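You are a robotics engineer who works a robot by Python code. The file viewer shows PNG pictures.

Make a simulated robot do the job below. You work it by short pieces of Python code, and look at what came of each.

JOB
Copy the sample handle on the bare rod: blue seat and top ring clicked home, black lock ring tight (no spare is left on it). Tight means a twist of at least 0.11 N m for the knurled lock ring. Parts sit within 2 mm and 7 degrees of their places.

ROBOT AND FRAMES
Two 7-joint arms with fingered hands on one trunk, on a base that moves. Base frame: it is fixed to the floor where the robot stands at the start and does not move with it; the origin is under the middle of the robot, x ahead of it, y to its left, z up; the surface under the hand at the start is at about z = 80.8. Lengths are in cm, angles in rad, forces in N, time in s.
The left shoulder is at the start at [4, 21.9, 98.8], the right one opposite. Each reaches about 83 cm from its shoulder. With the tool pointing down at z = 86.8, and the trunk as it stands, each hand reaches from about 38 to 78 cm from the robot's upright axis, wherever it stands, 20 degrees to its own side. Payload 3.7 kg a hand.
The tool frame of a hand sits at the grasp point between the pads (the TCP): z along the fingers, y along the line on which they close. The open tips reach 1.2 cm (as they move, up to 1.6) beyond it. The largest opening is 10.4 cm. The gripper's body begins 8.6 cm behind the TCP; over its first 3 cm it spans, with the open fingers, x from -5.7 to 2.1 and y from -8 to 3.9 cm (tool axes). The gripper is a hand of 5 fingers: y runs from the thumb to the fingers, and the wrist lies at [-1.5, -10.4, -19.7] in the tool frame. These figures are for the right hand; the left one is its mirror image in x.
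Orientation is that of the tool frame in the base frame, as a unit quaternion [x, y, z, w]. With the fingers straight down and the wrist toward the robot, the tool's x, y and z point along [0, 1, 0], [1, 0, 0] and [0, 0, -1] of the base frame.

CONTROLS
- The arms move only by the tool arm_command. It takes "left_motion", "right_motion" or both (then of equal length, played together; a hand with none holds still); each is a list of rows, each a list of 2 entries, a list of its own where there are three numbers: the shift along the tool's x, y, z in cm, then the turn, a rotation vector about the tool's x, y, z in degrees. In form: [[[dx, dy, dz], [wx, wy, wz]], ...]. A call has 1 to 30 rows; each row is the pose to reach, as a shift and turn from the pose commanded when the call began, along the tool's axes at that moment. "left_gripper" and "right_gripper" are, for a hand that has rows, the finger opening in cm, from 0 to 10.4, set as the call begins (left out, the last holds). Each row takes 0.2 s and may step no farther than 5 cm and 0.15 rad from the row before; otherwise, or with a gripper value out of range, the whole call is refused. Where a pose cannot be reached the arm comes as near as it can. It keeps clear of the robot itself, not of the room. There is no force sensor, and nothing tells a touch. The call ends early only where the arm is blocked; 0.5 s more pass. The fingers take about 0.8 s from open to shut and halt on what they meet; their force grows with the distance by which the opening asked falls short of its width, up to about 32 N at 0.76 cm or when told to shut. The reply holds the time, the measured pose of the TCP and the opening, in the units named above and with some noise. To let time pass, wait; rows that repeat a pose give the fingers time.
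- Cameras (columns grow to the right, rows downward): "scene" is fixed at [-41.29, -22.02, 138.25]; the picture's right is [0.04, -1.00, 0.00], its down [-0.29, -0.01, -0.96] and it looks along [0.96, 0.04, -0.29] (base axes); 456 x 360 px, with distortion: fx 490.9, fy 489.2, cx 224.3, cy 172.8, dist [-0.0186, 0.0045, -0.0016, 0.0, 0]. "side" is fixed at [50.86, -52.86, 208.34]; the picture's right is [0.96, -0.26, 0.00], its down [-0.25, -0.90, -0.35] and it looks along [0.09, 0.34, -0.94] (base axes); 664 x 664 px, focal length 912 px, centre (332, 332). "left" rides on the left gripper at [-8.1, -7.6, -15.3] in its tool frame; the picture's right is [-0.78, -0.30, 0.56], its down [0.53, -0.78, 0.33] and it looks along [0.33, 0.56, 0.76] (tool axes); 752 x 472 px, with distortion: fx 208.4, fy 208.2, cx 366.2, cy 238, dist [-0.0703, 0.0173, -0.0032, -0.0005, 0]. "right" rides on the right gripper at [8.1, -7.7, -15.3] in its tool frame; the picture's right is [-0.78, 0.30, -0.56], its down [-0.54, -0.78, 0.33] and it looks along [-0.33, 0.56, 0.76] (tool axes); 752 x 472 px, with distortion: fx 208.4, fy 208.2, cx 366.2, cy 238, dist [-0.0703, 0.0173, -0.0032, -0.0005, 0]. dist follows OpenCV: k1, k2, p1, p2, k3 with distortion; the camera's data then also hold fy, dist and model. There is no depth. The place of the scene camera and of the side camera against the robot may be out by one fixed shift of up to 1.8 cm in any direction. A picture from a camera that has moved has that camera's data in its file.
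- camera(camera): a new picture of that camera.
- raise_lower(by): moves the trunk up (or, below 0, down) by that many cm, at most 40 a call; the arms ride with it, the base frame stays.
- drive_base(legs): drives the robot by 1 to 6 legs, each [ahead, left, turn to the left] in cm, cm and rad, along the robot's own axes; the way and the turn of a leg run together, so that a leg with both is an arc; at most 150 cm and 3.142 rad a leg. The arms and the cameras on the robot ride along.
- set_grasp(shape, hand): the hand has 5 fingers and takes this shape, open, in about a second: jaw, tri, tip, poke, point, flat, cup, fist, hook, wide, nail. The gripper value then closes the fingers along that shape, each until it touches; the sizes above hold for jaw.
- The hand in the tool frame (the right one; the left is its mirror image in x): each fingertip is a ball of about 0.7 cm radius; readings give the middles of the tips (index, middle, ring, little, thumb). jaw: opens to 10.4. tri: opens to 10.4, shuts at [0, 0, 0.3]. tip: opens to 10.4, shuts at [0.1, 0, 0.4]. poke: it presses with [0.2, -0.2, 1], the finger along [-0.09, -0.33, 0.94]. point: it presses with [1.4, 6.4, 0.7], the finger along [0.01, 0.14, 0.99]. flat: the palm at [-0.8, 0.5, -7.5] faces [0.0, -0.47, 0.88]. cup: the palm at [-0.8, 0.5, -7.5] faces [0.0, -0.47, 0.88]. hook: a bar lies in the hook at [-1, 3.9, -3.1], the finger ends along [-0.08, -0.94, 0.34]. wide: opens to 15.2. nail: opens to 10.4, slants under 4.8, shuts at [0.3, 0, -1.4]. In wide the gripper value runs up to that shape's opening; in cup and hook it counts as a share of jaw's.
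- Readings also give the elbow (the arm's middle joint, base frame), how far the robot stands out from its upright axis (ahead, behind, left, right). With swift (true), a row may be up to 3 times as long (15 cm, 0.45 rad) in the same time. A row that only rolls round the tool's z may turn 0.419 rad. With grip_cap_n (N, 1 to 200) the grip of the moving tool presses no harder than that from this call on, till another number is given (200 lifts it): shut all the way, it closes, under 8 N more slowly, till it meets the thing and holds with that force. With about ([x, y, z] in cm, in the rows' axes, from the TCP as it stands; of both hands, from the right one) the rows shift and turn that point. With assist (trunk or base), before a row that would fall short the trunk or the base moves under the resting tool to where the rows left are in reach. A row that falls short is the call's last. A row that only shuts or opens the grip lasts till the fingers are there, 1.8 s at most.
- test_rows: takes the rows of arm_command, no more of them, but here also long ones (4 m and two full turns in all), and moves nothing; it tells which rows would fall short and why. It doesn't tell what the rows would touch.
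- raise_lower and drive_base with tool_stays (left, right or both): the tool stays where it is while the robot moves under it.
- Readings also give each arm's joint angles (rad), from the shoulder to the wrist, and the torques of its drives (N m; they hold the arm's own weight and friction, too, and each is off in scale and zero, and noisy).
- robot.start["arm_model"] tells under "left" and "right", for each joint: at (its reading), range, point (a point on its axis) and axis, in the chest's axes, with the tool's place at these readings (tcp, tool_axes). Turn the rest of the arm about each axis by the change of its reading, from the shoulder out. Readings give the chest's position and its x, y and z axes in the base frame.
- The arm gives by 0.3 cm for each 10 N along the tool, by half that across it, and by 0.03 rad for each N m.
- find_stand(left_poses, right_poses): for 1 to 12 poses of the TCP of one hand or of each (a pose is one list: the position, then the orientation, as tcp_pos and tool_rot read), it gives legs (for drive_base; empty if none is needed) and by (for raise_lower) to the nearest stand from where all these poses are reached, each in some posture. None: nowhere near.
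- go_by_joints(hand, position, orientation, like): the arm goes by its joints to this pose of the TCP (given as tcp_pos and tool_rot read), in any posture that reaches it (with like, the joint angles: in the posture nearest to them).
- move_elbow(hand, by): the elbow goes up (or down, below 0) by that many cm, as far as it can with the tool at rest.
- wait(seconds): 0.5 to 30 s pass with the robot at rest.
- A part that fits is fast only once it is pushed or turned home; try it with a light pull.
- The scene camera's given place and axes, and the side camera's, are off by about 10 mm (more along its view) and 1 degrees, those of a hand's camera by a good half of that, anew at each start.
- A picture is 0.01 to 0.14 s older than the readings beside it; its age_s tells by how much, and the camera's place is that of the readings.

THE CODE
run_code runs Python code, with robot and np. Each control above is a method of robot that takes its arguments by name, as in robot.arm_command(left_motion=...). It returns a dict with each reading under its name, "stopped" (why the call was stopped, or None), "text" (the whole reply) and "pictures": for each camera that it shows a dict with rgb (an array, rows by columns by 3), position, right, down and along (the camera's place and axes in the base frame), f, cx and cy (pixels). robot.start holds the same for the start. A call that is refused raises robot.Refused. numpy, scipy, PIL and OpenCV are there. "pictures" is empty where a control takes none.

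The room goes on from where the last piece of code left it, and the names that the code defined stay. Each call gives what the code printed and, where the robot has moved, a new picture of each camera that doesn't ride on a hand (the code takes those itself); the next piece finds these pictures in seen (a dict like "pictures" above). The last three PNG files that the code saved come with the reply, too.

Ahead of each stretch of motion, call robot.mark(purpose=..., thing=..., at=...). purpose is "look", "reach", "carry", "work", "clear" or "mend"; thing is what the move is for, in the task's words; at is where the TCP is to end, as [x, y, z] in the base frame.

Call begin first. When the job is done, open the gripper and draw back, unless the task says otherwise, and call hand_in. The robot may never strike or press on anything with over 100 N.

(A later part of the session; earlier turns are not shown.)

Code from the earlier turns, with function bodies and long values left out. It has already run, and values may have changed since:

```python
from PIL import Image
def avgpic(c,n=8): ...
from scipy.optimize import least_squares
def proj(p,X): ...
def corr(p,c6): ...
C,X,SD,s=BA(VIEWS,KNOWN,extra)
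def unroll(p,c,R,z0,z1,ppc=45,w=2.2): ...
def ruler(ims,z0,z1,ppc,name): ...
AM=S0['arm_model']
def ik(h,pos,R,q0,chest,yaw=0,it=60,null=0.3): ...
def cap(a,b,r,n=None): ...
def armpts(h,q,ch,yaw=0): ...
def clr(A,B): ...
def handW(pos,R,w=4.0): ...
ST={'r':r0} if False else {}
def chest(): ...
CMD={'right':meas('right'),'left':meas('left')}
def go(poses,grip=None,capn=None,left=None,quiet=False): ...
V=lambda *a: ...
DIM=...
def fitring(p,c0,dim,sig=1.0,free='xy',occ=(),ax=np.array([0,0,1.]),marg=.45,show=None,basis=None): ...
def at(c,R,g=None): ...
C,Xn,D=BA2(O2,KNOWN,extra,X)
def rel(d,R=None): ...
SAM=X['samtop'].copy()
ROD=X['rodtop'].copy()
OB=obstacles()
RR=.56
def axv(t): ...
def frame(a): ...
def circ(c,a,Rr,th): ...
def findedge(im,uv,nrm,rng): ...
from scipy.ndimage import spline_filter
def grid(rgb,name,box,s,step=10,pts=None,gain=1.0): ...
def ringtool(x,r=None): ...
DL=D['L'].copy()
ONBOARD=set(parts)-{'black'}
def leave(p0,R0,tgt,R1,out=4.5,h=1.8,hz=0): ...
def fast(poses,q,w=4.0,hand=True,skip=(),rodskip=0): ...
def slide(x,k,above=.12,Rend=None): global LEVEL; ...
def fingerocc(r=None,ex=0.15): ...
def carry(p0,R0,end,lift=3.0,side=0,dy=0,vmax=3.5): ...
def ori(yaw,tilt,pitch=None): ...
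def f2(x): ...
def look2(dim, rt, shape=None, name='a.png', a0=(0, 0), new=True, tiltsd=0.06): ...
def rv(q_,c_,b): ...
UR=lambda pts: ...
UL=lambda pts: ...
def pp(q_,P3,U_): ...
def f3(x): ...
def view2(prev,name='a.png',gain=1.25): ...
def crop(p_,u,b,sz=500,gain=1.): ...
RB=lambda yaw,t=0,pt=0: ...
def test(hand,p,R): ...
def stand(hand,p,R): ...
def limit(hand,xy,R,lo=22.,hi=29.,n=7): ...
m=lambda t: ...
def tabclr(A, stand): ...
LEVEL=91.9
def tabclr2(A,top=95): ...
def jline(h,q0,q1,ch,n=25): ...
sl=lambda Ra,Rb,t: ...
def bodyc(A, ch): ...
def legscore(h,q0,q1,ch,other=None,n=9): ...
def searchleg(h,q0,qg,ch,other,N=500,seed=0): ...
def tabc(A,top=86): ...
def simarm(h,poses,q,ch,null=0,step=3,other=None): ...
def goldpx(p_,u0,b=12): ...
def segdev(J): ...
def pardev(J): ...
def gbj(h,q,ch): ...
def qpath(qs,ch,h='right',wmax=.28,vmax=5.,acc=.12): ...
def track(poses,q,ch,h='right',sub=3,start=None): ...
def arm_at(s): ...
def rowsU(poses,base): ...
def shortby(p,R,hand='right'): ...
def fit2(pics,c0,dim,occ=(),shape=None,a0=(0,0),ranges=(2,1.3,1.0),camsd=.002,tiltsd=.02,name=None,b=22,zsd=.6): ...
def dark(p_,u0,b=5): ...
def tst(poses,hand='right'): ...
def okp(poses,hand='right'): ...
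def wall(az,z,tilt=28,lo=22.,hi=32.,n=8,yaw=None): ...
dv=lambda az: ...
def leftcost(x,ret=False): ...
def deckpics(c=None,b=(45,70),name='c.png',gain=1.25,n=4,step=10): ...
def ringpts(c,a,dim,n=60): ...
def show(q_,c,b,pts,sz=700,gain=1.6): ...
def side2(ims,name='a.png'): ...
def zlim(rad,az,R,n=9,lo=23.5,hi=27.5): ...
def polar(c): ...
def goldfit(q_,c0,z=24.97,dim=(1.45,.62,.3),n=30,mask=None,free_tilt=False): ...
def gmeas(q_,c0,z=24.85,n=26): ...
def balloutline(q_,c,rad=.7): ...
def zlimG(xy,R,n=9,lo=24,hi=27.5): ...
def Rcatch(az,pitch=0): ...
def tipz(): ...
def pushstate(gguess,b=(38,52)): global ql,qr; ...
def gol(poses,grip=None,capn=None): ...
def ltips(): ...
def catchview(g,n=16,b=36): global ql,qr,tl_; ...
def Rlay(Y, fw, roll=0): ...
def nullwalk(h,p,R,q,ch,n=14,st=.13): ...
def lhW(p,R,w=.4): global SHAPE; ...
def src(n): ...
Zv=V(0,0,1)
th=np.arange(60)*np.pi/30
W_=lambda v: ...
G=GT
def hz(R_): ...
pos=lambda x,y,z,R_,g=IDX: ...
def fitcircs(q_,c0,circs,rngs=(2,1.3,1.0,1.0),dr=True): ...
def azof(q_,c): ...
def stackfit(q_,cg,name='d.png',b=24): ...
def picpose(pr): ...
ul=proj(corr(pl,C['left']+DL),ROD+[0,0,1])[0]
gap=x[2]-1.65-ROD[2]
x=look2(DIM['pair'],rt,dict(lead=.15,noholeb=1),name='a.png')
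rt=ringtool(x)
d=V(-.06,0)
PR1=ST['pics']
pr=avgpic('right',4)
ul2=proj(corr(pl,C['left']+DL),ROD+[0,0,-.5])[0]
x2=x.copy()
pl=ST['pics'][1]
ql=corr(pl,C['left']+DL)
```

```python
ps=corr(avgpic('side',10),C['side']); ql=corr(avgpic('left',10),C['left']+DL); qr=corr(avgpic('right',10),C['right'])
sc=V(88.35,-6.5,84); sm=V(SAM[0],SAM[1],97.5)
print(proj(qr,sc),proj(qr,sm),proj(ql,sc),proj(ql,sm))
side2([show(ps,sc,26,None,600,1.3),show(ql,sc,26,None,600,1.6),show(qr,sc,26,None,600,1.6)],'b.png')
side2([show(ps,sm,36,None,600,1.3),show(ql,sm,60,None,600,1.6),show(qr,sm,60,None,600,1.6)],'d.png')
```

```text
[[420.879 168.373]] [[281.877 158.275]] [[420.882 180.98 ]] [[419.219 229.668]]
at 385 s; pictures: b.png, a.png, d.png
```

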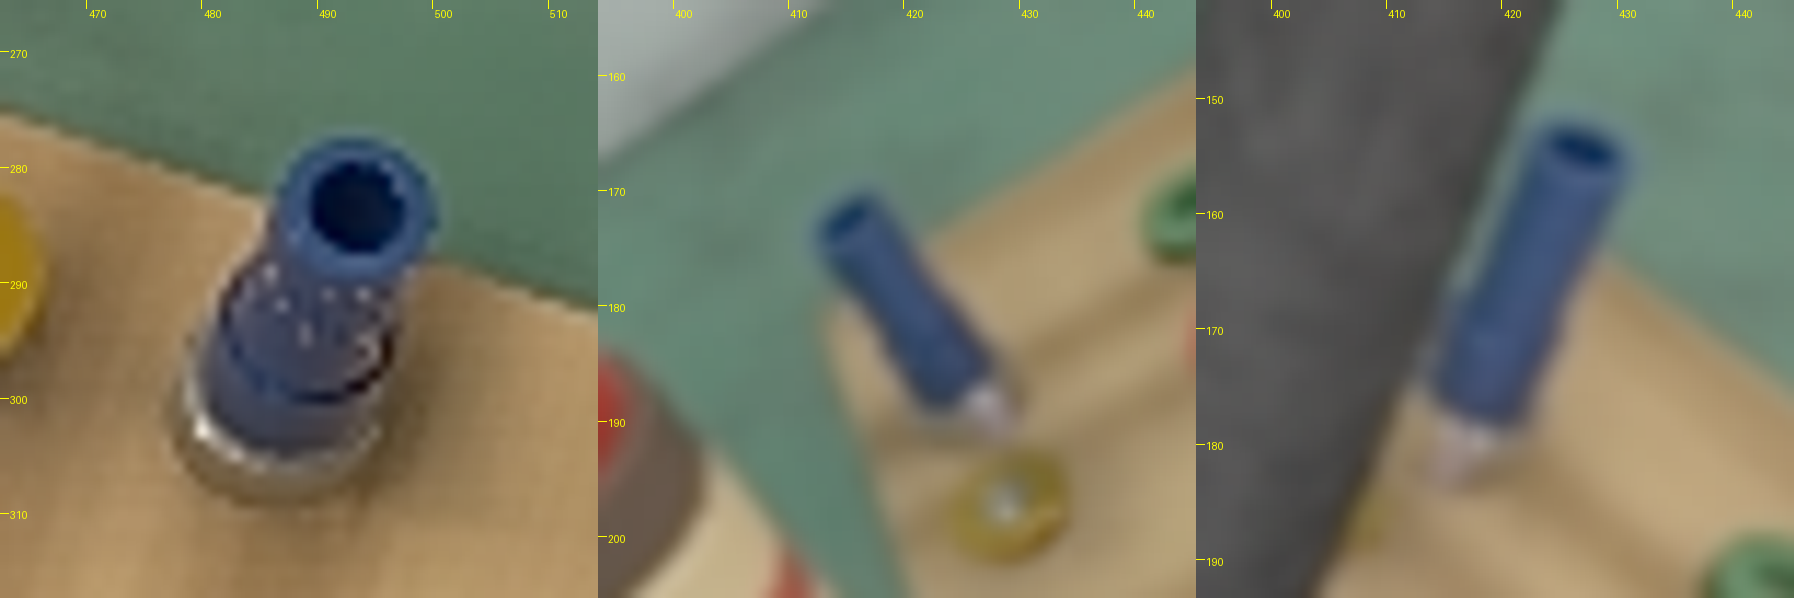

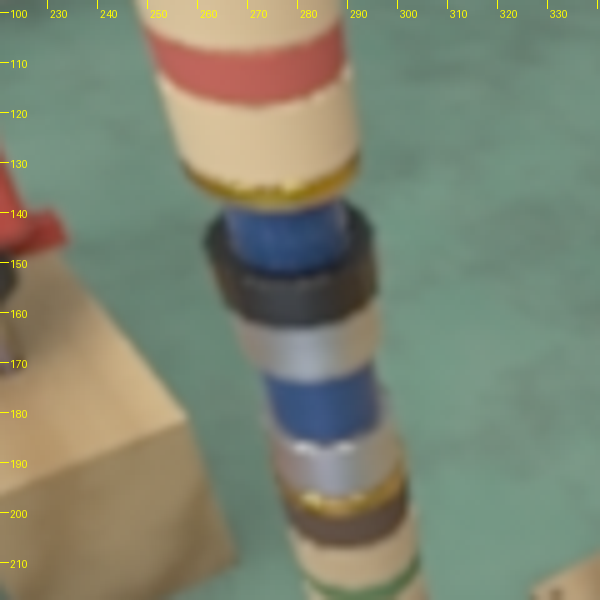

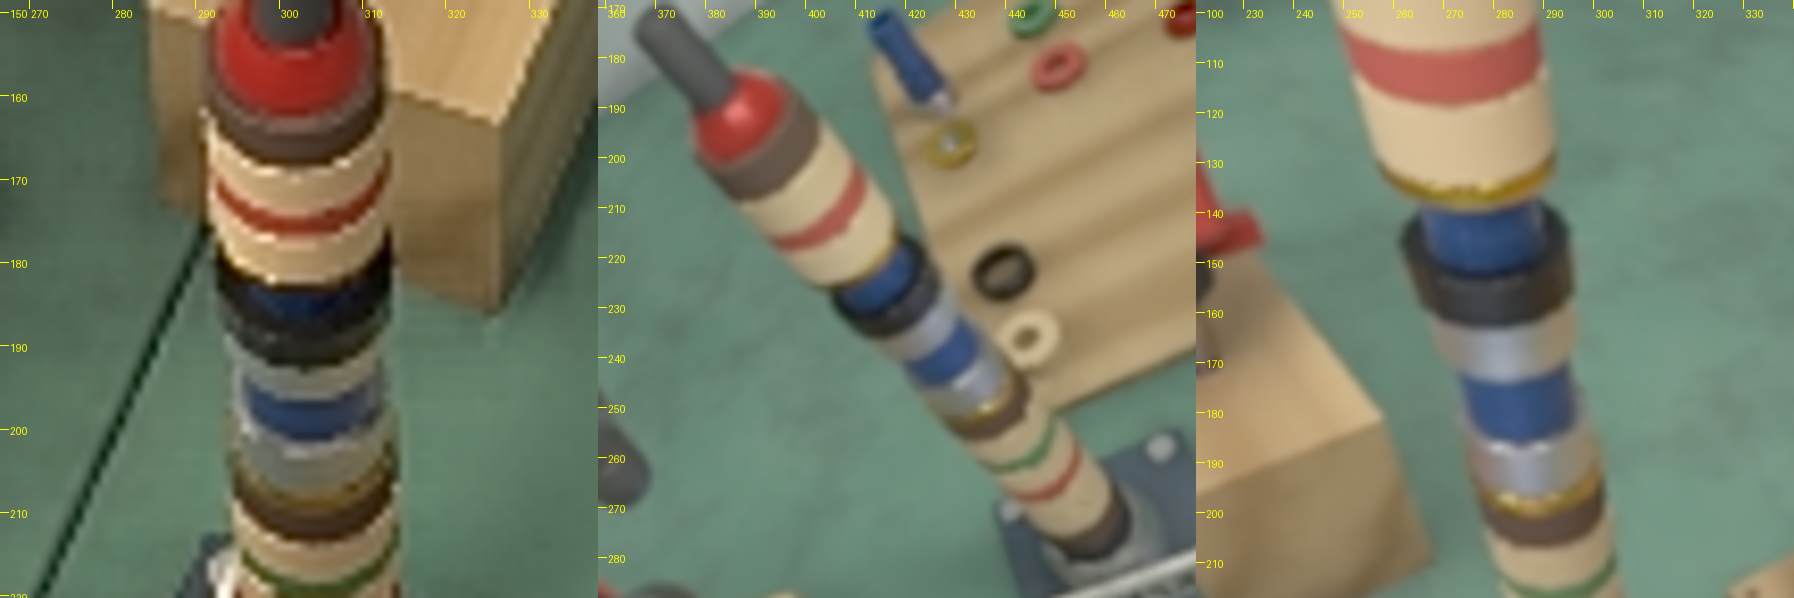

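```python
q0=np.array(ST['r']['right_joint angles']); ch=chest()
print([j['range'] for j in AM['right']['joints']] if isinstance(AM['right'],dict) and 'joints' in AM['right'] else AM['right'])
print(X['seat'])
for yaw in (-20,-5,10,25):
    R1=ori(yaw,27); pb=leave(*CMD['right'],V(88.35,-6.5,86.4),R1,h=3.2)
    q=q0.copy(); qs=[]
    for pp_,RR_ in pb:
        q,e,mg,el=ik('right',pp_,RR_,q,ch,it=6,null=0); qs.append(q.copy())
    q1,a=fast(pb,q0,3.9,skip=('seat',),rodskip=1)
    print(yaw,len(pb),a,np.round(q1,2),'q5',np.round([q[4] for q in qs],1),'q6',np.round([q[5] for q in qs],2))
    pc=carry(*at(V(88.35,-6.5,84.9),R1),at(V(*ROD[:2],113.6),ori(-5,27)),lift=4); q2,b=fast(pc,q1,3,skip=('seat',)); print('   ',len(pc),b,np.round(q2,2))
```

```text
{'at': [1.65981, 0.65642, -0.97215, 1.55404, -2.01673, 1.7764, -2.42391], 'range': [[-1.15192, 2.96706], [-0.40143, 2.56563], [-2.56563, 2.56563], [0.03491, 2.51327], [-2.86234, 2.86234], [-2.00713, 2.00713], [-3.00197, 3.00197]], 'point': [[3.8, -15.07, 0.07], [3.8, -21.92, 0.07], [11.31, -27.73, 0.75], [29.72, -39.97, 3.56], [35.63, -35.18, 9.39], [44.87, -22.36, 21.5], [48.19, -22.35, 17.12]], 'axis': [[0.0, -1.0, -0.0001], [0.091, 0.0001, -0.9959], [0.7889, -0.6103, 0.072], [-0.4177, -0.4465, 0.7913], [0.464, 0.644, 0.6083], [-0.5246, 0.7531, -0.3971], [0.604, 0.0005, -0.797]], 'slides': [False, False, False, False, False, False, False], 'tcp': [55.37, -20.85, 1.8], 'tool_axes': [[-0.0006, 1.0, 0.0002], [1.0, 0.0006, 0.0028], [0.0028, 0.0002, -1.0]]}
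[88.345 -6.5   87.392]
-20 14 {'arm': 2.9, 'rod': 2.3, 'hand': 10.4, 'part': 3.96, 'mg': 0.18, 'q6': -1.25, 'er': 0.0, 'ez': 110.1} [ 1.52  0.23 -1.81  0.95  1.11 -0.71  1.54] q5 [0.8 0.8 0.8 0.8 0.8 0.9 0.9 0.9 1.  1.  1.1 1.1 1.1 1.1] q6 [-1.25 -1.23 -1.18 -1.12 -1.07 -1.02 -0.98 -0.93 -0.88 -0.84 -0.79 -0.76 -0.73 -0.71]
    19 {'arm': 2.8, 'rod': 4.5, 'hand': 12.2, 'part': 3.59, 'mg': 0.43, 'q6': -1.33, 'er': 0.0, 'ez': 127.8} [ 2.15  0.52 -1.5   2.08  1.47 -1.32  1.91]
-5 14 {'arm': 2.6, 'rod': 2.8, 'hand': 10.4, 'part': 4.08, 'mg': 0.18, 'q6': -1.25, 'er': 0.0, 'ez': 109.5} [ 1.5   0.24 -1.78  0.83  1.5  -0.59  0.94] q5 [0.8 0.8 0.8 0.8 0.9 0.9 1.  1.  1.1 1.3 1.4 1.5 1.5 1.5] q6 [-1.25 -1.22 -1.14 -1.06 -0.98 -0.91 -0.84 -0.77 -0.71 -0.66 -0.64 -0.63 -0.61 -0.59]
    19 {'arm': 2.4, 'rod': 4.5, 'hand': 13.6, 'part': 3.72, 'mg': 0.43, 'q6': -1.21, 'er': 0.0, 'ez': 130.3} [ 2.27  0.52 -1.63  2.08  1.52 -1.21  1.92]
10 14 {'arm': 1.3, 'rod': 3.4, 'hand': 10.4, 'part': 4.3, 'mg': 0.18, 'q6': -1.25, 'er': 0.0, 'ez': 107.8} [ 1.43  0.15 -1.6   0.53  1.91 -0.71  0.18] q5 [0.8 0.8 0.8 0.9 0.9 1.  1.1 1.3 1.5 1.6 1.8 1.9 1.9 1.9] q6 [-1.25 -1.22 -1.11 -0.99 -0.89 -0.79 -0.71 -0.63 -0.59 -0.61 -0.68 -0.73 -0.72 -0.71]
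    19 {'arm': 1.1, 'rod': 4.6, 'hand': 13.4, 'part': 3.93, 'mg': 0.43, 'q6': -1.1, 'er': 0.0, 'ez': 132.7} [ 2.38  0.51 -1.75  2.08  1.58 -1.1   1.93]
25 14 {'arm': 1.1, 'rod': 3.5, 'hand': 10.4, 'part': 4.61, 'mg': 0.03, 'q6': -1.25, 'er': 3.9, 'ez': 107.3} [ 1.41  0.08 -1.49  0.31  2.1  -0.92 -0.3 ] q5 [0.8 0.8 0.8 0.9 1.  1.1 1.3 1.6 1.8 1.9 2.1 2.1 2.1 2.1] q6 [-1.25 -1.22 -1.07 -0.93 -0.8  -0.69 -0.6  -0.57 -0.63 -0.73 -0.91 -1.02 -1.   -0.99]
    19 {'arm': 1.4, 'rod': 4.6, 'hand': 12.2, 'part': 4.21, 'mg': 0.03, 'q6': -1.08, 'er': 2.5, 'ez': 133.2} [ 2.41  0.51 -1.78  2.08  1.59 -1.08  1.93]
at 385 s; pictures: none, as the robot has not moved
```

```python
qh=q0.copy()
for z in np.linspace(93,99.5,5): qh,e,mg,el=ik('right',*at(V(*ROD[:2],z),ori(-5,27)),qh,ch,it=6,null=0)
qp=qh.copy(); qp[4]-=np.pi; qp[5]*=-1; qp[6]-=np.pi
ALL2=np.concatenate([OB[k] for k in OB if k!='rod'])
def sweep(q,ys,tilt=27,z=99.5,show=1,h='right'):
    for i,Y in enumerate(ys):
        pose=at(V(*ROD[:2],z),ori(Y,tilt)); q,e,mg,el=ik(h,*pose,q,ch,it=8,null=0)
        A=armpts(h,q,ch)
        if i%show==0: print(Y,np.round(q,2),'e %.1f mg %.2f'%(e,mg),'el',np.round(el),'arm %.1f hand %.1f rod-arm %.1f'%(clr(A,ALL2),clr(handW(*pose,3),ALL2),clr(A,OB['rod'])))
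    return q
for nm,q in (('neg',qh),('pos',qp)):
    print(nm); sweep(q,range(-5,-126,-10),show=2); sweep(q,range(-5,156,10),show=2)
```

```text
neg
-5 [ 1.84  0.52 -1.66  2.28  1.01 -1.29  2.15] e 0.0 mg 0.24 el [ 48. -39. 120.] arm 9.8 hand 9.7 rod-arm 10.8
-25 [ 1.87  0.34 -1.65  2.26  1.05 -1.6   2.54] e 0.0 mg 0.26 el [ 50. -33. 121.] arm 9.4 hand 10.4 rod-arm 10.8
-45 [ 1.87  0.16 -1.64  2.14  1.18 -1.86  2.87] e 0.0 mg 0.14 el [ 51. -28. 121.] arm 9.3 hand 10.4 rod-arm 10.8
-65 [ 1.87  0.01 -1.64  1.97  1.35 -1.98  2.97] e 7.1 mg 0.03 el [ 51. -23. 121.] arm 9.5 hand 9.7 rod-arm 9.7
-85 [ 1.99 -0.12 -1.76  1.76  1.64 -1.98  2.97] e 14.8 mg 0.03 el [ 50. -19. 125.] arm 11.5 hand 9.0 rod-arm 9.3
-105 [ 2.31 -0.33 -2.09  1.53  2.14 -1.73  2.97] e 16.1 mg 0.03 el [ 43. -13. 131.] arm 11.5 hand 8.0 rod-arm 10.6
-125 [ 2.59 -0.37 -2.54  1.35  2.8  -1.55  2.97] e 16.6 mg 0.03 el [ 38. -12. 136.] arm 12.9 hand 6.8 rod-arm 12.1
-5 [ 1.84  0.52 -1.66  2.28  1.01 -1.29  2.15] e 0.0 mg 0.24 el [ 48. -39. 120.] arm 9.8 hand 9.7 rod-arm 10.8
15 [ 1.82  0.64 -1.67  2.2   1.15 -0.96  1.66] e 0.0 mg 0.31 el [ 47. -42. 118.] arm 10.2 hand 9.0 rod-arm 10.8
35 [ 1.79  0.67 -1.67  2.05  1.53 -0.77  1.01] e 0.0 mg 0.47 el [ 46. -43. 118.] arm 10.2 hand 8.2 rod-arm 10.8
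55 [ 1.69  0.62 -1.57  1.84  1.94 -0.87  0.34] e 0.0 mg 0.67 el [ 48. -42. 115.] arm 8.7 hand 7.6 rod-arm 10.8
75 [ 1.6   0.5  -1.47  1.61  2.16 -1.12 -0.13] e 0.0 mg 0.71 el [ 50. -38. 113.] arm 6.6 hand 7.3 rod-arm 10.8
95 [ 1.57  0.34 -1.43  1.37  2.26 -1.4  -0.48] e 0.0 mg 0.60 el [ 51. -33. 113.] arm 4.9 hand 5.5 rod-arm 10.8
115 [ 1.58  0.16 -1.42  1.13  2.3  -1.68 -0.78] e 0.0 mg 0.33 el [ 53. -28. 113.] arm 4.4 hand 3.3 rod-arm 10.3
135 [ 1.6  -0.02 -1.44  0.91  2.28 -1.94 -1.07] e 0.0 mg 0.07 el [ 53. -22. 113.] arm 5.2 hand 2.3 rod-arm 7.6
155 [ 1.71 -0.18 -1.68  0.75  2.39 -1.98 -1.45] e 5.5 mg 0.03 el [ 52. -17. 116.] arm 6.0 hand 1.8 rod-arm 5.2
pos
-5 [ 1.84  0.52 -1.66  2.28 -2.14  1.29 -1.  ] e 0.0 mg 0.24 el [ 48. -39. 120.] arm 9.8 hand 9.7 rod-arm 10.8
-25 [ 1.87  0.34 -1.65  2.26 -2.1   1.6  -0.6 ] e 0.0 mg 0.26 el [ 50. -33. 121.] arm 9.4 hand 10.4 rod-arm 10.8
-45 [ 1.87  0.16 -1.64  2.14 -1.96  1.86 -0.28] e 0.0 mg 0.15 el [ 51. -28. 121.] arm 9.3 hand 10.4 rod-arm 10.8
-65 [ 1.91  0.   -1.67  1.97 -1.76  1.98  0.02] e 0.2 mg 0.03 el [ 51. -23. 122.] arm 10.1 hand 9.7 rod-arm 9.9
-85 [ 2.   -0.13 -1.77  1.75 -1.5   1.98  0.26] e 0.2 mg 0.03 el [ 49. -19. 125.] arm 11.6 hand 9.0 rod-arm 9.2
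-105 [ 2.05 -0.24 -1.87  1.51 -1.25  1.98  0.43] e 0.3 mg 0.03 el [ 48. -15. 126.] arm 11.2 hand 8.0 rod-arm 8.5
-125 [ 2.07 -0.33 -2.    1.26 -1.    1.98  0.56] e 0.7 mg 0.03 el [ 47. -13. 126.] arm 7.7 hand 6.8 rod-arm 7.9
-5 [ 1.84  0.52 -1.66  2.28 -2.14  1.29 -1.  ] e 0.0 mg 0.24 el [ 48. -39. 120.] arm 9.8 hand 9.7 rod-arm 10.8
15 [ 1.82  0.64 -1.67  2.2  -1.99  0.96 -1.48] e 0.0 mg 0.31 el [ 47. -42. 118.] arm 10.2 hand 9.0 rod-arm 10.8
35 [ 1.79  0.67 -1.67  2.05 -1.61  0.77 -2.14] e 0.0 mg 0.47 el [ 46. -43. 118.] arm 10.2 hand 8.2 rod-arm 10.8
55 [ 1.69  0.62 -1.57  1.84 -1.21  0.87 -2.8 ] e 0.0 mg 0.20 el [ 48. -42. 115.] arm 8.7 hand 7.6 rod-arm 10.8
75 [ 1.4   0.45 -1.19  1.61 -1.2   1.3  -2.97] e 6.9 mg 0.03 el [ 50. -37. 108.] arm 3.5 hand 7.3 rod-arm 10.8
95 [ 1.24  0.17 -0.86  1.34 -1.34  1.75 -2.97] e 16.5 mg 0.03 el [ 51. -29. 103.] arm -1.8 hand 5.5 rod-arm 10.8
115 [ 1.27 -0.05 -0.74  1.03 -1.43  1.98 -2.97] e 28.9 mg 0.03 el [ 52. -22. 104.] arm 0.2 hand 3.3 rod-arm 7.9
135 [ 1.53 -0.35 -0.81  0.21 -1.43  1.98 -2.97] e 55.6 mg 0.03 el [ 50. -12. 112.] arm 7.7 hand 2.3 rod-arm 3.6
155 [ 1.51 -0.35 -0.82  0.17 -1.4   1.98 -2.97] e 64.6 mg 0.03 el [ 50. -13. 112.] arm 7.4 hand 1.8 rod-arm 3.6
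at 385 s; pictures: none, as the robot has not moved
```

```python
ONBOARD.discard('brown2'); ONBOARD.discard('gold2')
R1=ori(-15,27); pb=leave(*CMD['right'],V(88.35+.12,-6.5,86.6),R1,h=3.4)
q1,a=fast(pb,q0,3.9,skip=('seat',),rodskip=1); print(a,tst(pb))
SEATP=cap([88.35,-6.5,81.5],[88.35,-6.5,87.0],.95)
print([round(float(clr(handW(pp_,RR_,3.9),SEATP)),1) for pp_,RR_ in pb]); print(np.round([pp_+RR_@G for pp_,RR_ in pb],1))
assert a['arm']>2.3 and a['rod']>1.5 and min(clr(handW(pp_,RR_,3.9),SEATP) for pp_,RR_ in pb)>.5
robot.mark(purpose='reach',thing='blue seat',at=np.round(at(V(88.35,-6.5,84.9),R1)[0],1).tolist())
r=go([CMD['right']]+pb,grip=3.9)
qr,ql=deckpics(c=V(88.35,-6.5,84.5),b=(45,30),n=8)
```

```text
{'arm': 3.0, 'rod': 2.5, 'hand': 10.4, 'part': 4.2, 'mg': 0.18, 'q6': -1.25, 'er': 0.0, 'ez': 110.1} every row is in reach
[28.1, 27.7, 25.6, 22.4, 18.9, 15.5, 12.2, 8.9, 5.7, 2.9, 1.8, 1.7, 0.8, 0.7]
[[56.9 -1.2 93.2]
 [57.1 -3.1 93.4]
 [59.1 -5.1 93.5]
 [62.4 -5.7 93.2]
 [65.8 -5.8 92.8]
 [69.3 -5.9 92.4]
 [72.7 -6.  92. ]
 [76.2 -6.1 91.6]
 [79.6 -6.2 91.2]
 [83.1 -6.3 90.9]
 [86.5 -6.4 90.5]
 [88.4 -6.5 89.3]
 [88.5 -6.5 87.5]
 [88.5 -6.5 86.6]]
t 389.8 stop None tcp [88.36 -6.64 87.  ] err [-0.094  0.034  0.106] rot [-0.02  0.    0.04] w 3.99 elbow [52.08, -30.83, 109.99] chest z 112.18
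   q [1.515, 0.246, -1.782, 0.946, 1.185, -0.674, 1.384] tq [18.88, -0.26, 4.87, 0.47, -0.4, 0.44, -0.06] tips [0.0, 2.59, 0.46] [0.02, -2.87, 0.24]
at 390 s; pictures: scene, side, c.png
```

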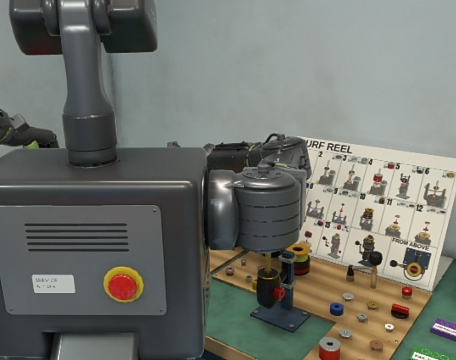

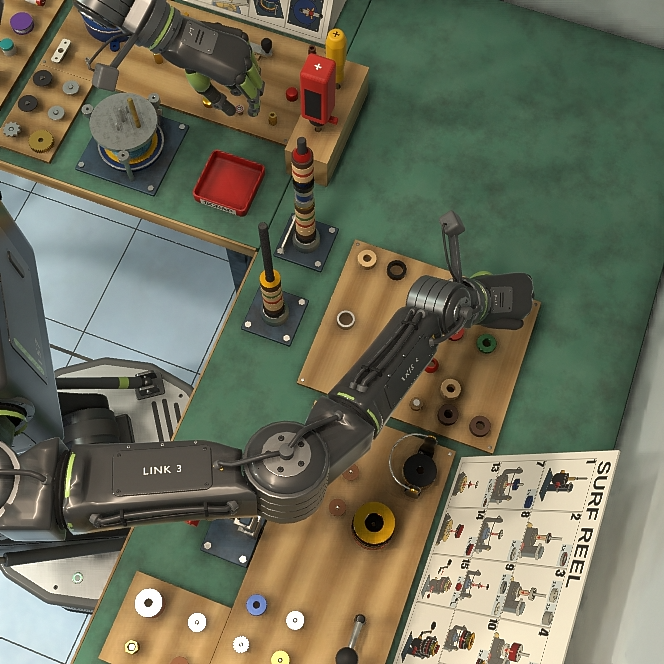

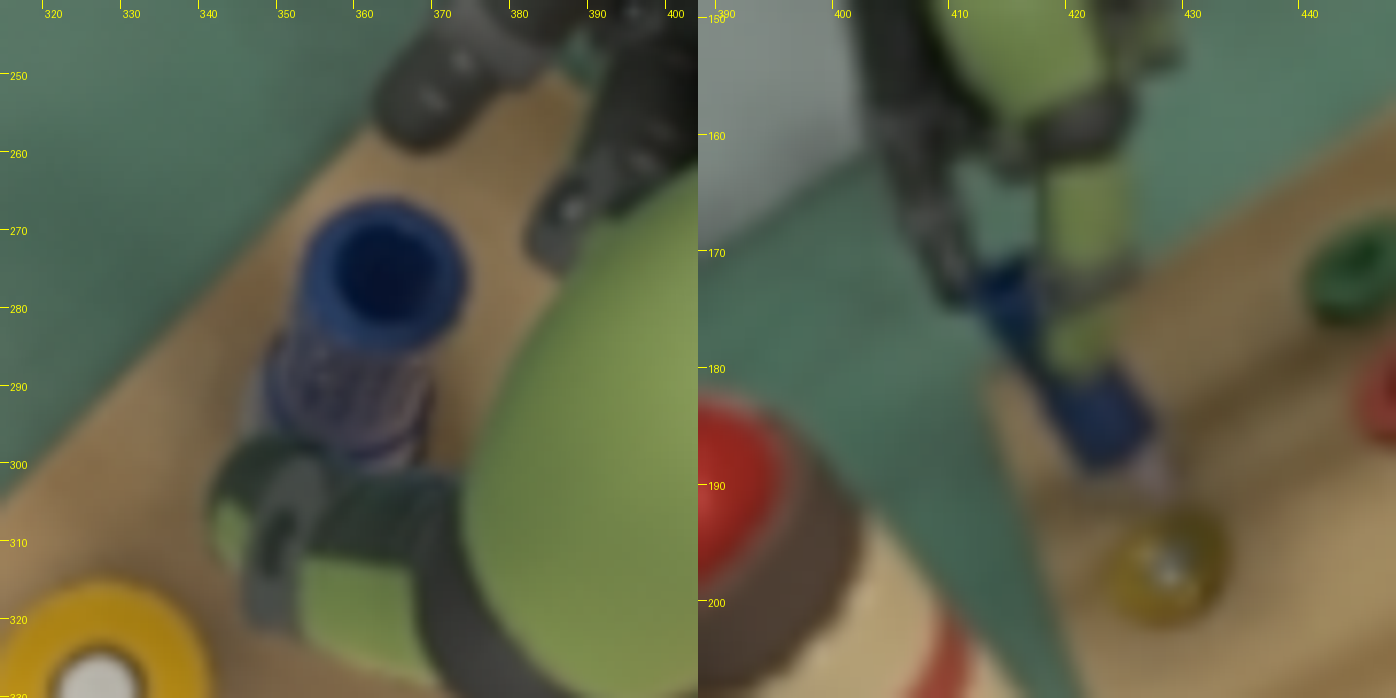

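```python
pr=ST['pics'][0]; p,R=picpose(pr); L=np.linspace; c0=V(88.35,-6.5,87.39); az=azof(qr,c0)
c1=fitring(qr,c0,(.95,.6,.3),.7,'xy',occ=fingerocc(),marg=.2)[0]
xs,pts=fitcircs(qr,c1,[(0,.94,az+np.pi+L(-1.5,1.5,30),1),(0,.6,L(0,6.2,30),0)]); print(c1,xs)
cs=V(xs[0],xs[1],87.39)
def seatpts(c,a=Zv,H=6.6):
    return np.concatenate([circ(c-a*dz,a,Rr,th[::2]) for dz,Rr in ((0,.94),(0,.6),(H-3.2,1.15),(H-1.35,1.3),(H,1.3))])
side2([show(qr,cs-[0,0,2],28,seatpts(cs),700,1.8),show(qr,cs-[0,0,2],28,None,700,2.2)],'d.png')
ex,ey=hz(R); a=p+R@V(.03,-.03,.35); print('rel tips',(cs-a)@ex,(cs-a)@ey,a)
g1=fitring(qr,V(84.44,-3.72,81.8),DIM['gold'],.7,'xy',occ=fingerocc())[0]; print('gold1',g1,X['gold1'])
ruler([unroll(qr,cs,.95,80.5,88,70,1.6),unroll(qr,cs,1.15,80.5,88,70,1.6),unroll(ql,cs,1.15,80.5,88,70,1.6)],80.5,88,70,'b.png')
```

```text
[88.318 -6.495 87.39 ] [88.294 -6.496  0.015]
rel tips -0.22890504603336803 0.04028285800766166 [88.315 -6.264 86.631]
gold1 [84.376 -3.702 81.8  ] [84.439 -3.72  81.604]
at 390 s; pictures: a.png, d.png, b.png
```

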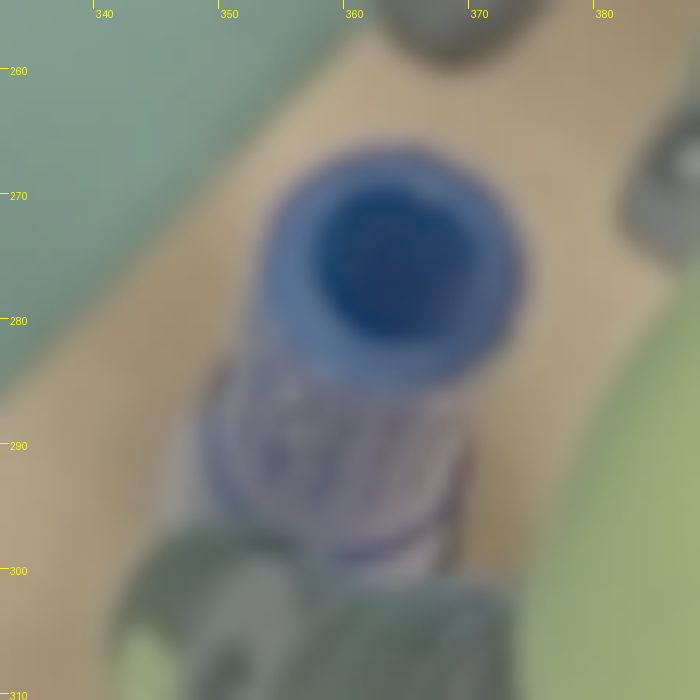

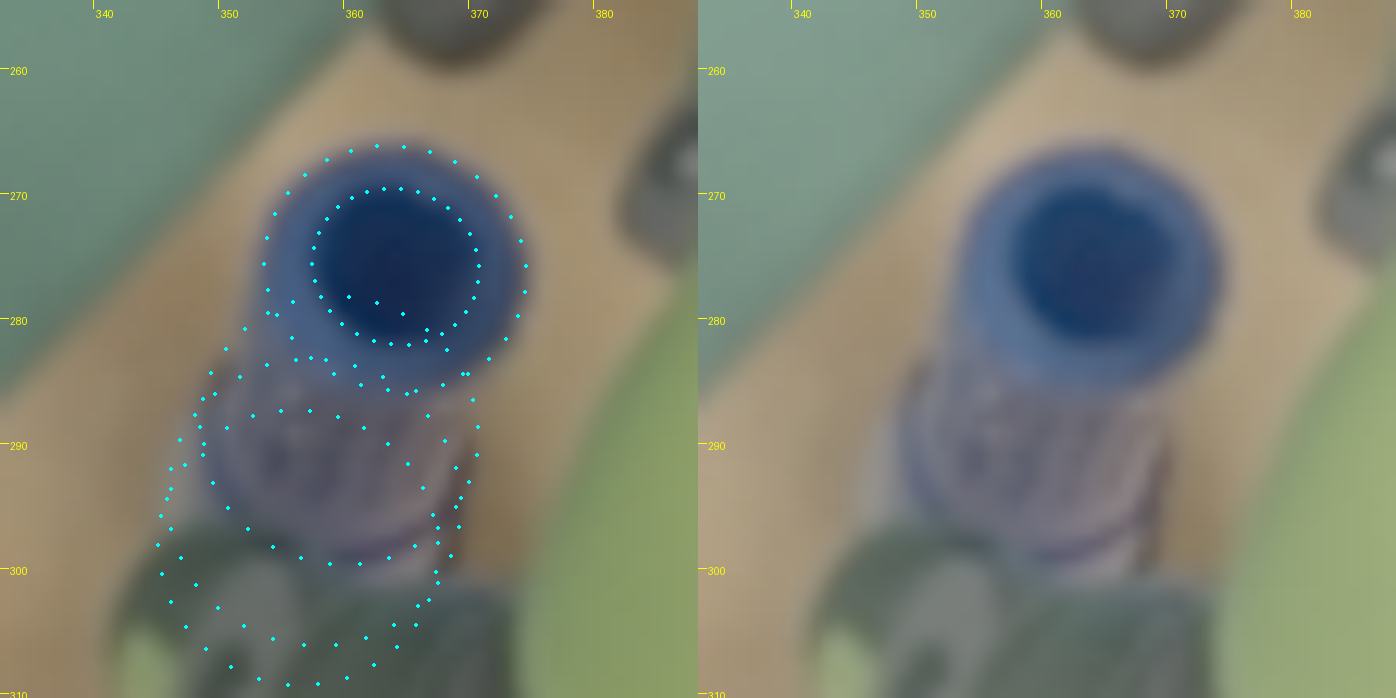

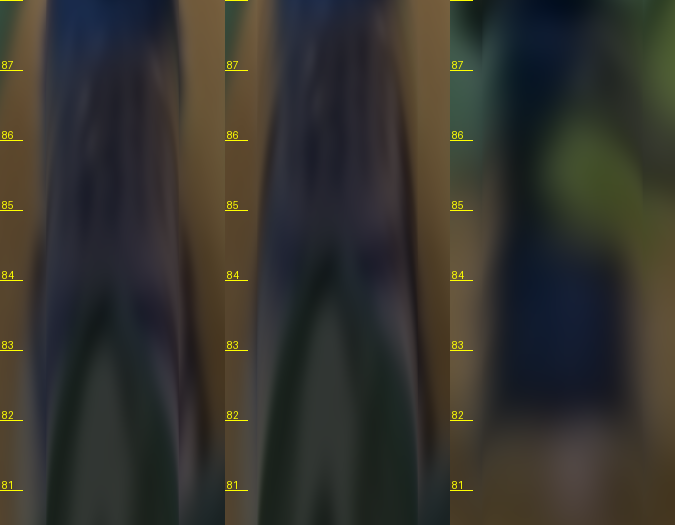

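```python
d=ex*(-.22)+ey*.02+[0,0,-1.6]
P=[rel(d*[.7,.7,.35]),rel(d*[1,1,.8]),rel(d)]
q,b=fast(P,np.array(ST['r']['right_joint angles']),3.9,skip=('seat',)); print(b); assert b['arm']>2
go(P,quiet=True)
pr=avgpic('right',4); qr=corr(pr,C['right']); p,R=picpose(pr)
def seattop(qr,c0):
    az=azof(qr,c0); c1=fitring(qr,c0,(.95,.6,.3),.7,'xy',occ=fingerocc(),marg=.2)[0]
    xs,pts=fitcircs(qr,c1,[(0,.95,az+np.pi+L(-1.5,1.5,30),1),(0,.6,L(0,6.2,30),0)]); return V(xs[0],xs[1],c0[2])
cs=seattop(qr,cs); a=p+R@V(.03,-.03,.35); print('rel tips',(cs-a)@ex,(cs-a)@ey,a)
if abs((cs-a)@ex)<.14 and abs((cs-a)@ey)<.2:
    r=go([CMD['right']]*3,grip=1.2,capn=9); t=np.array(r['right_fingertips']); print('gap',np.linalg.norm(t[0]-t[4]))
    pr=avgpic('right',4); qr=corr(pr,C['right']); p,R=picpose(pr); cs2=seattop(qr,cs); a=p+R@V(.03,-.03,.35); print('rel tips',(cs2-a)@ex,(cs2-a)@ey,a)
side2([show(qr,cs-[0,0,2],30,seatpts(cs),700,1.8),show(qr,cs-[0,0,2],30,None,700,2.2)],'d.png')
```

```text
{'arm': 2.2, 'rod': 21.2, 'hand': 13.8, 'part': 2.72, 'mg': 0.63, 'q6': -0.66, 'er': 0.0, 'ez': 109.0}
rel tips 0.04008503047075676 0.04130101947662939 [88.225 -6.65  84.954]
t 392.6 stop None tcp [88.28 -6.75 85.42] err [-0.137  0.142  0.126] rot [-0.02  0.    0.04] w 1.34 elbow [51.88, -30.76, 109.56] chest z 112.47
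   q [1.492, 0.241, -1.81, 0.929, 1.18, -0.635, 1.396] tq [18.61, -0.71, 5.1, -0.11, -0.32, 0.51, -0.03] tips [0.15, 1.28, 0.37] [0.03, -1.62, 0.27]
gap 2.9042038495945843
rel tips 0.08573620781108308 0.0303720439753425 [88.245 -6.655 84.955]
at 393 s; pictures: scene, side, a.png, d.png
```

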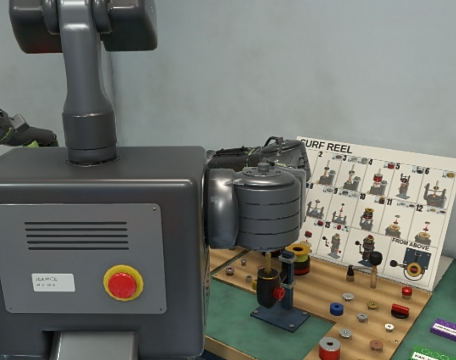

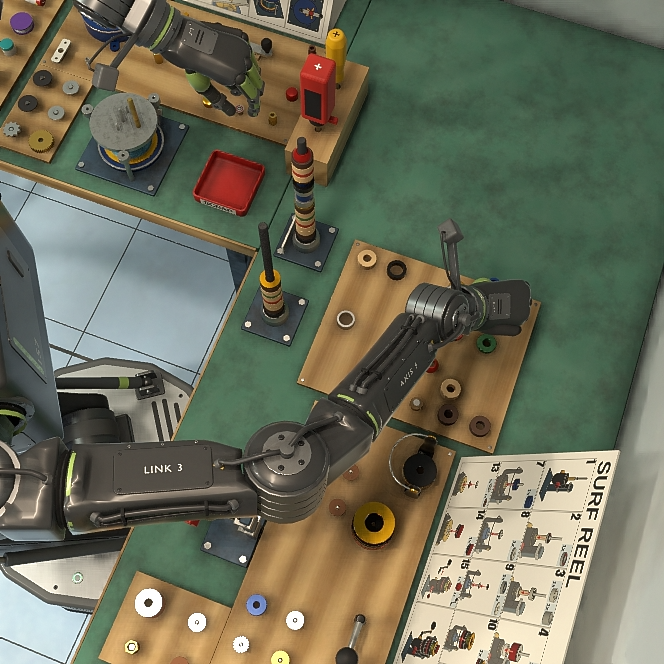

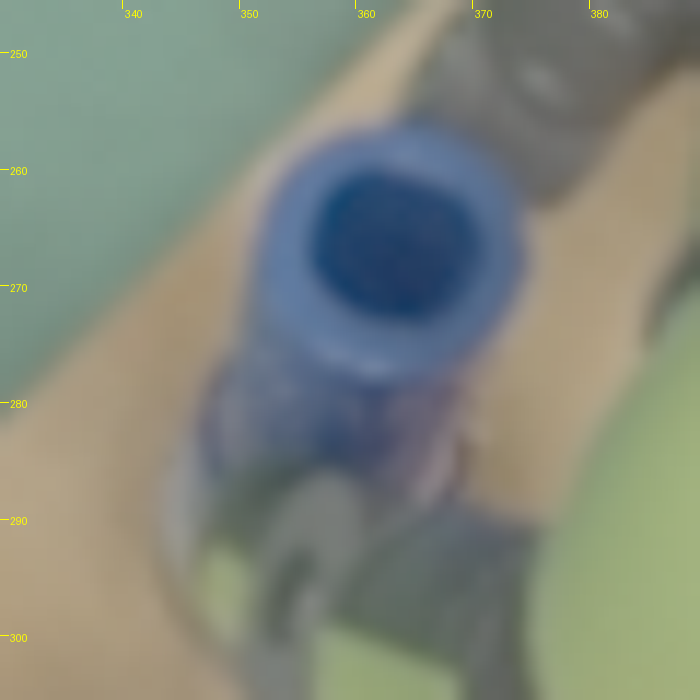

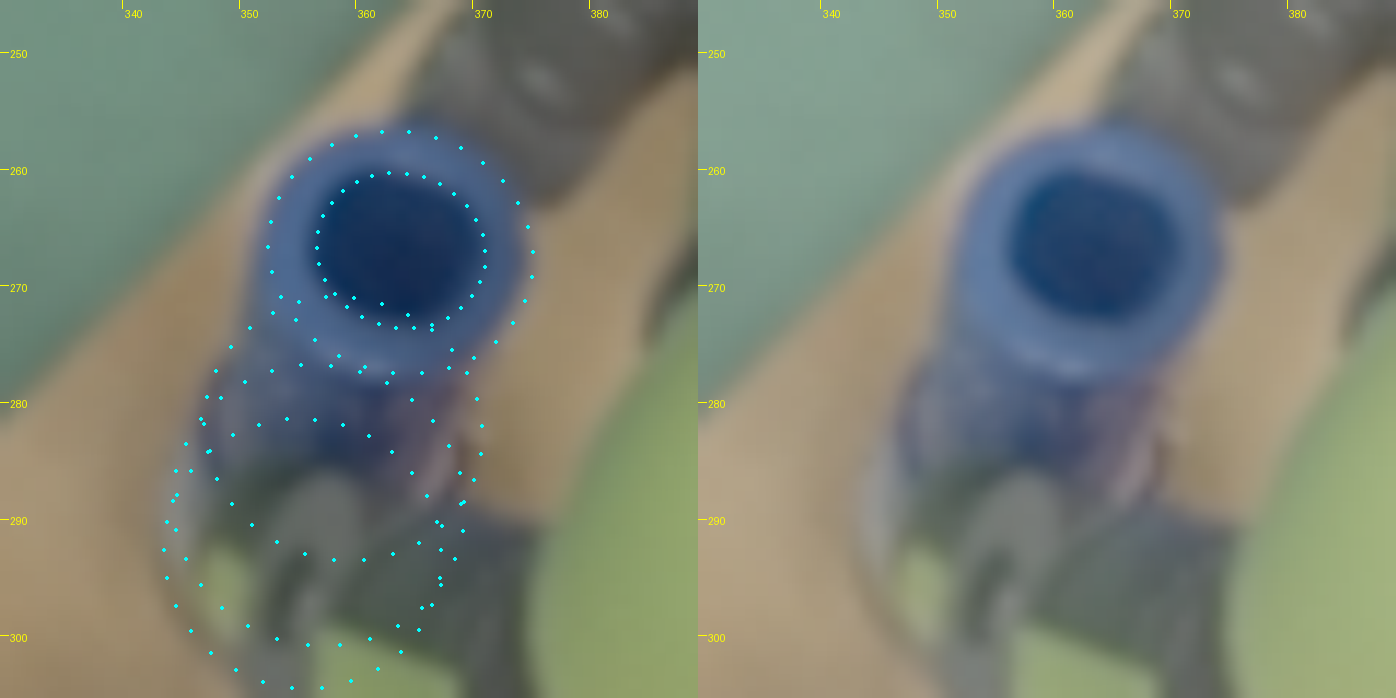

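```python
rt=R.T@(cs2-p); rb=R.T@(V(cs2[0],cs2[1],80.8)-p); print(rt,rb); PR0=pr
Rr=ori(-5,27); end=(V(ROD[0],ROD[1],ROD[2]+.75)-Rr@rb-V(-.22,.04,.08),Rr)
pc=carry(*CMD['right'],end,lift=4); q2,b=fast(pc,np.array(ST['r']['right_joint angles']),2,skip=('seat',)); print(len(pc),b,np.round(q2,2),tst(pc))
cl=[round(float(clr(cap(pp_+RR_@rb+[0,0,.5],pp_+RR_@rt,.5),np.r_[OB['rod'],OB['sample']])),1) for pp_,RR_ in pc]; print(cl)
print(np.round([pp_+RR_@rb for pp_,RR_ in pc],1))
assert b['arm']>2 and b['er']<.2
robot.mark(purpose='carry',thing='blue seat',at=np.round(V(ROD[0],ROD[1],LEVEL)-Rr@rb,1).tolist()); ONBOARD.discard('seat')
r=go(pc)
pr=avgpic('right',6); pl=avgpic('left',6); ST['pics']=(pr,pl); qr=corr(pr,C['right']); ql=corr(pl,C['left']+DL+V(.065,-.02,-.07,-.001,.002,-.002)); p,R=picpose(pr)
cs=p+R@rt; print(p+R@rb-ROD)
rodp=np.concatenate([circ(ROD-[0,0,dz],Zv,.56,th[::4]) for dz in (0,3,8,14)])
side2([show(qr,cs-[0,0,5],40,np.r_[seatpts(cs),rodp],700,1.6),show(ql,cs-[0,0,5],80,np.r_[seatpts(cs),rodp],700,1.6)],'d.png')
```

```text
[ 1.209  0.001 -1.783] [-1.774 -0.001  4.094]
19 {'arm': 3.0, 'rod': 5.1, 'hand': 12.9, 'part': 3.95, 'mg': 0.43, 'q6': -1.3, 'er': 0.0, 'ez': 128.5} [ 2.16  0.53 -1.52  2.08  1.47 -1.3   1.92] every row is in reach
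[27.5, 27.4, 26.2, 24.1, 22.1, 20.1, 18.2, 16.4, 15.0, 13.7, 12.5, 10.7, 8.8, 6.9, 5.1, 3.8, 2.2, 1.2, 0.5]
[[ 88.5  -6.6  81.9]
 [ 88.4  -6.6  83.8]
 [ 87.1  -6.3  85.8]
 [ 84.9  -5.9  87.5]
 [ 82.6  -5.4  89.2]
 [ 80.3  -5.   90.8]
 [ 78.1  -4.5  92.5]
 [ 75.9  -4.   94.2]
 [ 74.   -3.7  96.3]
 [ 72.1  -3.3  98.4]
 [ 70.2  -2.9 100.6]
 [ 68.4  -2.5 102.7]
 [ 66.5  -2.1 104.8]
 [ 64.7  -1.8 107. ]
 [ 62.8  -1.4 109.1]
 [ 60.8  -1.  110.8]
 [ 58.4  -0.5 110.9]
 [ 57.3  -0.3 110.2]
 [ 57.1  -0.2 109.6]]
t 396.9 stop None tcp [ 56.82  -0.48 114.06] err [-0.249  0.016  0.049] rot [ 0.11 -0.07  0.06] w 1.45 elbow [44.32, -39.11, 128.41] chest z 112.2
   q [2.168, 0.529, -1.513, 2.087, 1.475, -1.302, 1.92] tq [10.76, -0.97, 5.0, -3.06, -0.68, 0.19, -0.06] tips [0.15, 1.28, 0.37] [0.03, -1.62, 0.27]
[-0.112  0.08   0.594]
at 397 s; pictures: scene, side, a.png, d.png
```

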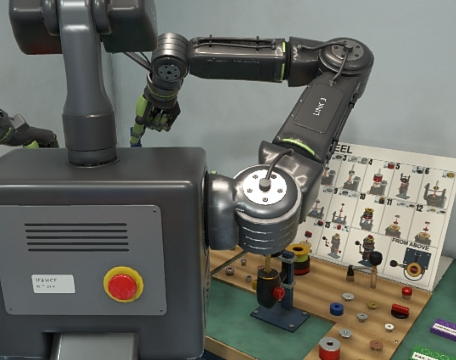

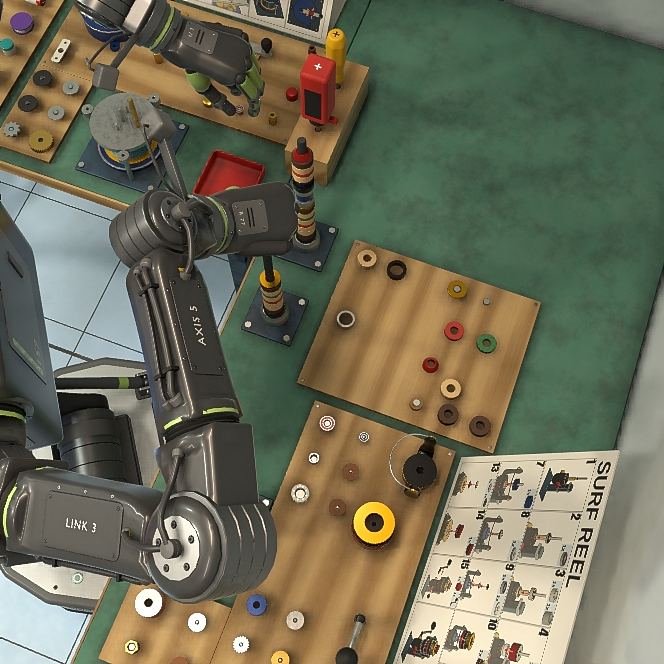

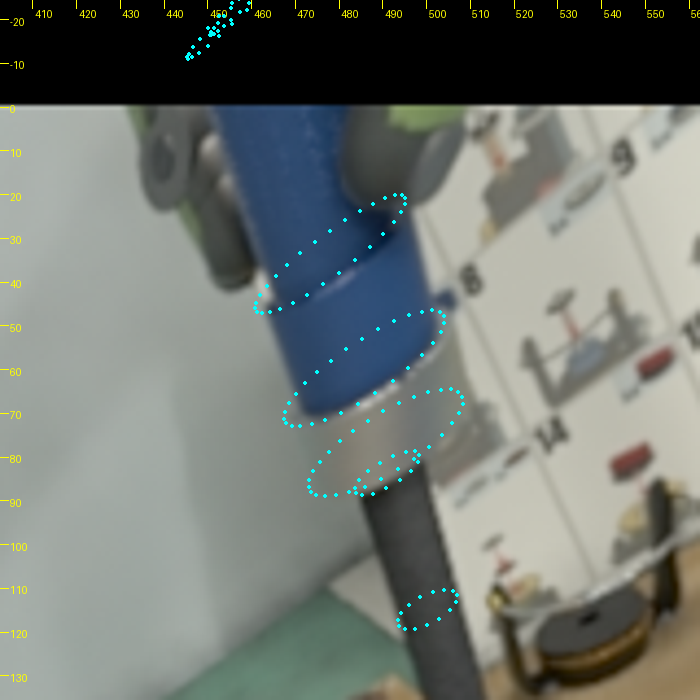

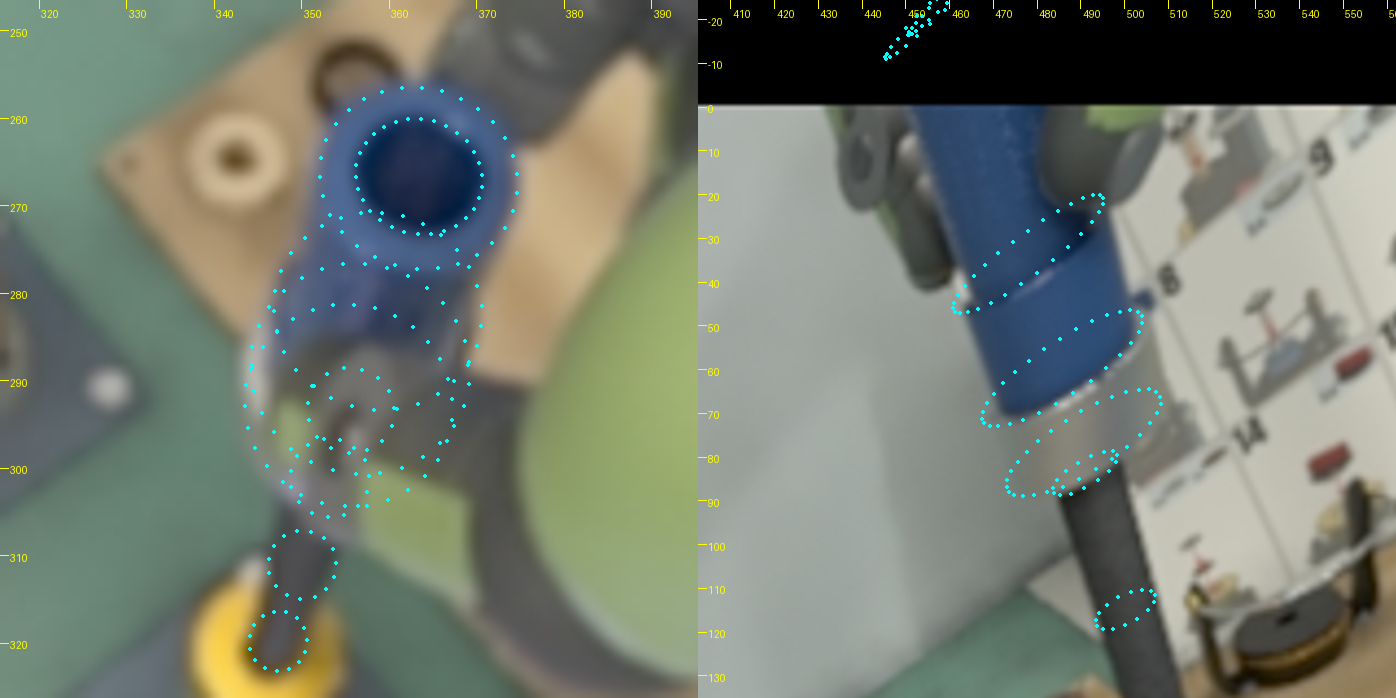

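```python
def silh(o,c,a,Rr,hs,sides=(1,-1)):
    v=o-c; v=v-a*(v@a); Dd=np.linalg.norm(v); v/=Dd; w=np.cross(a,v); k=Rr/Dd
    Pn=np.concatenate([c+Rr*(k*v+s*np.sqrt(1-k*k)*w)+np.outer(hs,a) for s in sides]); return Pn,Pn+.02*a
def arc(o,c,a,Rr,t):
    e1,e2=frame(a); v=o-c; az=np.arctan2(v@e2,v@e1); return circ(c,a,Rr,az+t),circ(c,a,Rr,az+t+.01)
def genfit(pics,model,x0,sd,rngs=(2.5,1.6,1.2,1.0),name='a.png',cen=None,bs=(30,50)):
    """model(i,x,q)-> list of (P,P') ; x[-3*n:] are small camera shifts"""
    n=len(pics); ims=[[spline_filter(np.asarray(p_['rgb'],float)[...,i],3) for i in range(3)] for p_ in pics]
    x0=np.r_[x0,np.zeros(3*n)]; sd=np.r_[sd,[.1]*(3*n)]; x=x0.copy(); m=len(x0)-3*n
    def ev(i,x):
        q=corr(pics[i],np.r_[x[m+3*i:m+3*i+3],0,0,0]); Lc=model(i,x,q); return proj(q,np.concatenate([l[0] for l in Lc])),proj(q,np.concatenate([l[1] for l in Lc]))
    for rng in rngs:
        E=[]
        for i in range(n):
            A,B=ev(i,x); t=B-A; t/=np.linalg.norm(t,axis=1,keepdims=True); nr=np.c_[-t[:,1],t[:,0]]
            off,w=findedge(ims[i],A,nr,rng); w=w*((A>3).all(1)&(A[:,0]<748)&(A[:,1]<468)); E.append((A+off[:,None]*nr,nr,w))
        def f(x):
            r=np.concatenate([((ev(i,x)[0]-E[i][0])*E[i][1]).sum(1)*np.sqrt(E[i][2])/.35 for i in range(n)]); sc=max(1,rng/1.5)
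            return np.r_[np.sign(r)*sc*np.sqrt(np.log1p((r/sc)**2)),(x-x0)/sd]
        s=least_squares(f,x,x_scale=sd,max_nfev=20); x=s.x
    e=np.sqrt(np.diag(np.linalg.inv(s.jac.T@s.jac)))
    if name:
        tl=[]
        for i in range(n):
            u=proj(pics[i],cen if cen is not None else x[:3])[0].astype(int); b=bs[i]
            tl.append(np.asarray(grid(pics[i]['rgb'],name,(u[0]-b,u[1]-b,u[0]+b,u[1]+b),700/(2*b),step=0,pts=ev(i,x)[0],gain=1.5))[:698,:698])
        Image.fromarray(np.concatenate(tl,1)).save(name)
    return x,e
def seatmodel(i,x,q):
    c=x[:3]; a=axv(x[3:5]); o=q['position']; Rf,Rb,Rt,H,hf,hs=x[5:11]; r0=ROD*[1,1,0]
    if i==0:
        return [arc(o,c+H*a,a,Rt,np.pi+L(-1.9,1.9,36)),arc(o,c+H*a,a,.6,L(0,6.2,24)),silh(o,c,a,Rf,L(.1,1.2,8),(-1,)),silh(o,r0,Zv,RR,L(95.5,102,24),(-1,)),silh(o,r0,Zv,RR,L(95.5,100,16),(1,))]
    return [silh(o,c,a,Rb,L(1.6,3.0,14)),silh(o,c,a,Rf,L(.15,1.15,10)),silh(o,c,a,Rt,L(4.0,5.4,10),(-1,)),arc(o,c,a,Rf,L(-1.2,1.2,26)),arc(o,c+hf*a,a,Rb,L(-1.1,1.1,20)),silh(o,r0,Zv,RR,L(97,ROD[2]-.6,40))]
x0=np.r_[p+R@rb,0,0,1.3,1.13,.95,6.6,1.35,3.2]
xs,e=genfit([qr,ql],seatmodel,x0,[.3,.3,.3,.03,.03,.03,.03,.02,.15,.15,.1],cen=x0[:3]+[0,0,1.5],bs=(40,55))
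print('bottom off',np.round(xs[:3]-ROD,3),'tilt',np.degrees(xs[3:5]),'dims',xs[5:11],'cams',np.round(xs[11:],2),'sd',np.round(e[:5],3))
```

```text
bottom off [-0.217  0.048  0.556] tilt [ 1.072 -0.202] dims [1.3   1.107 0.972 6.626 1.367 3.2  ] cams [ 0.04  0.    0.02 -0.01 -0.12  0.09] sd [0.02  0.023 0.091 0.004 0.003]
at 397 s; pictures: a.png
```

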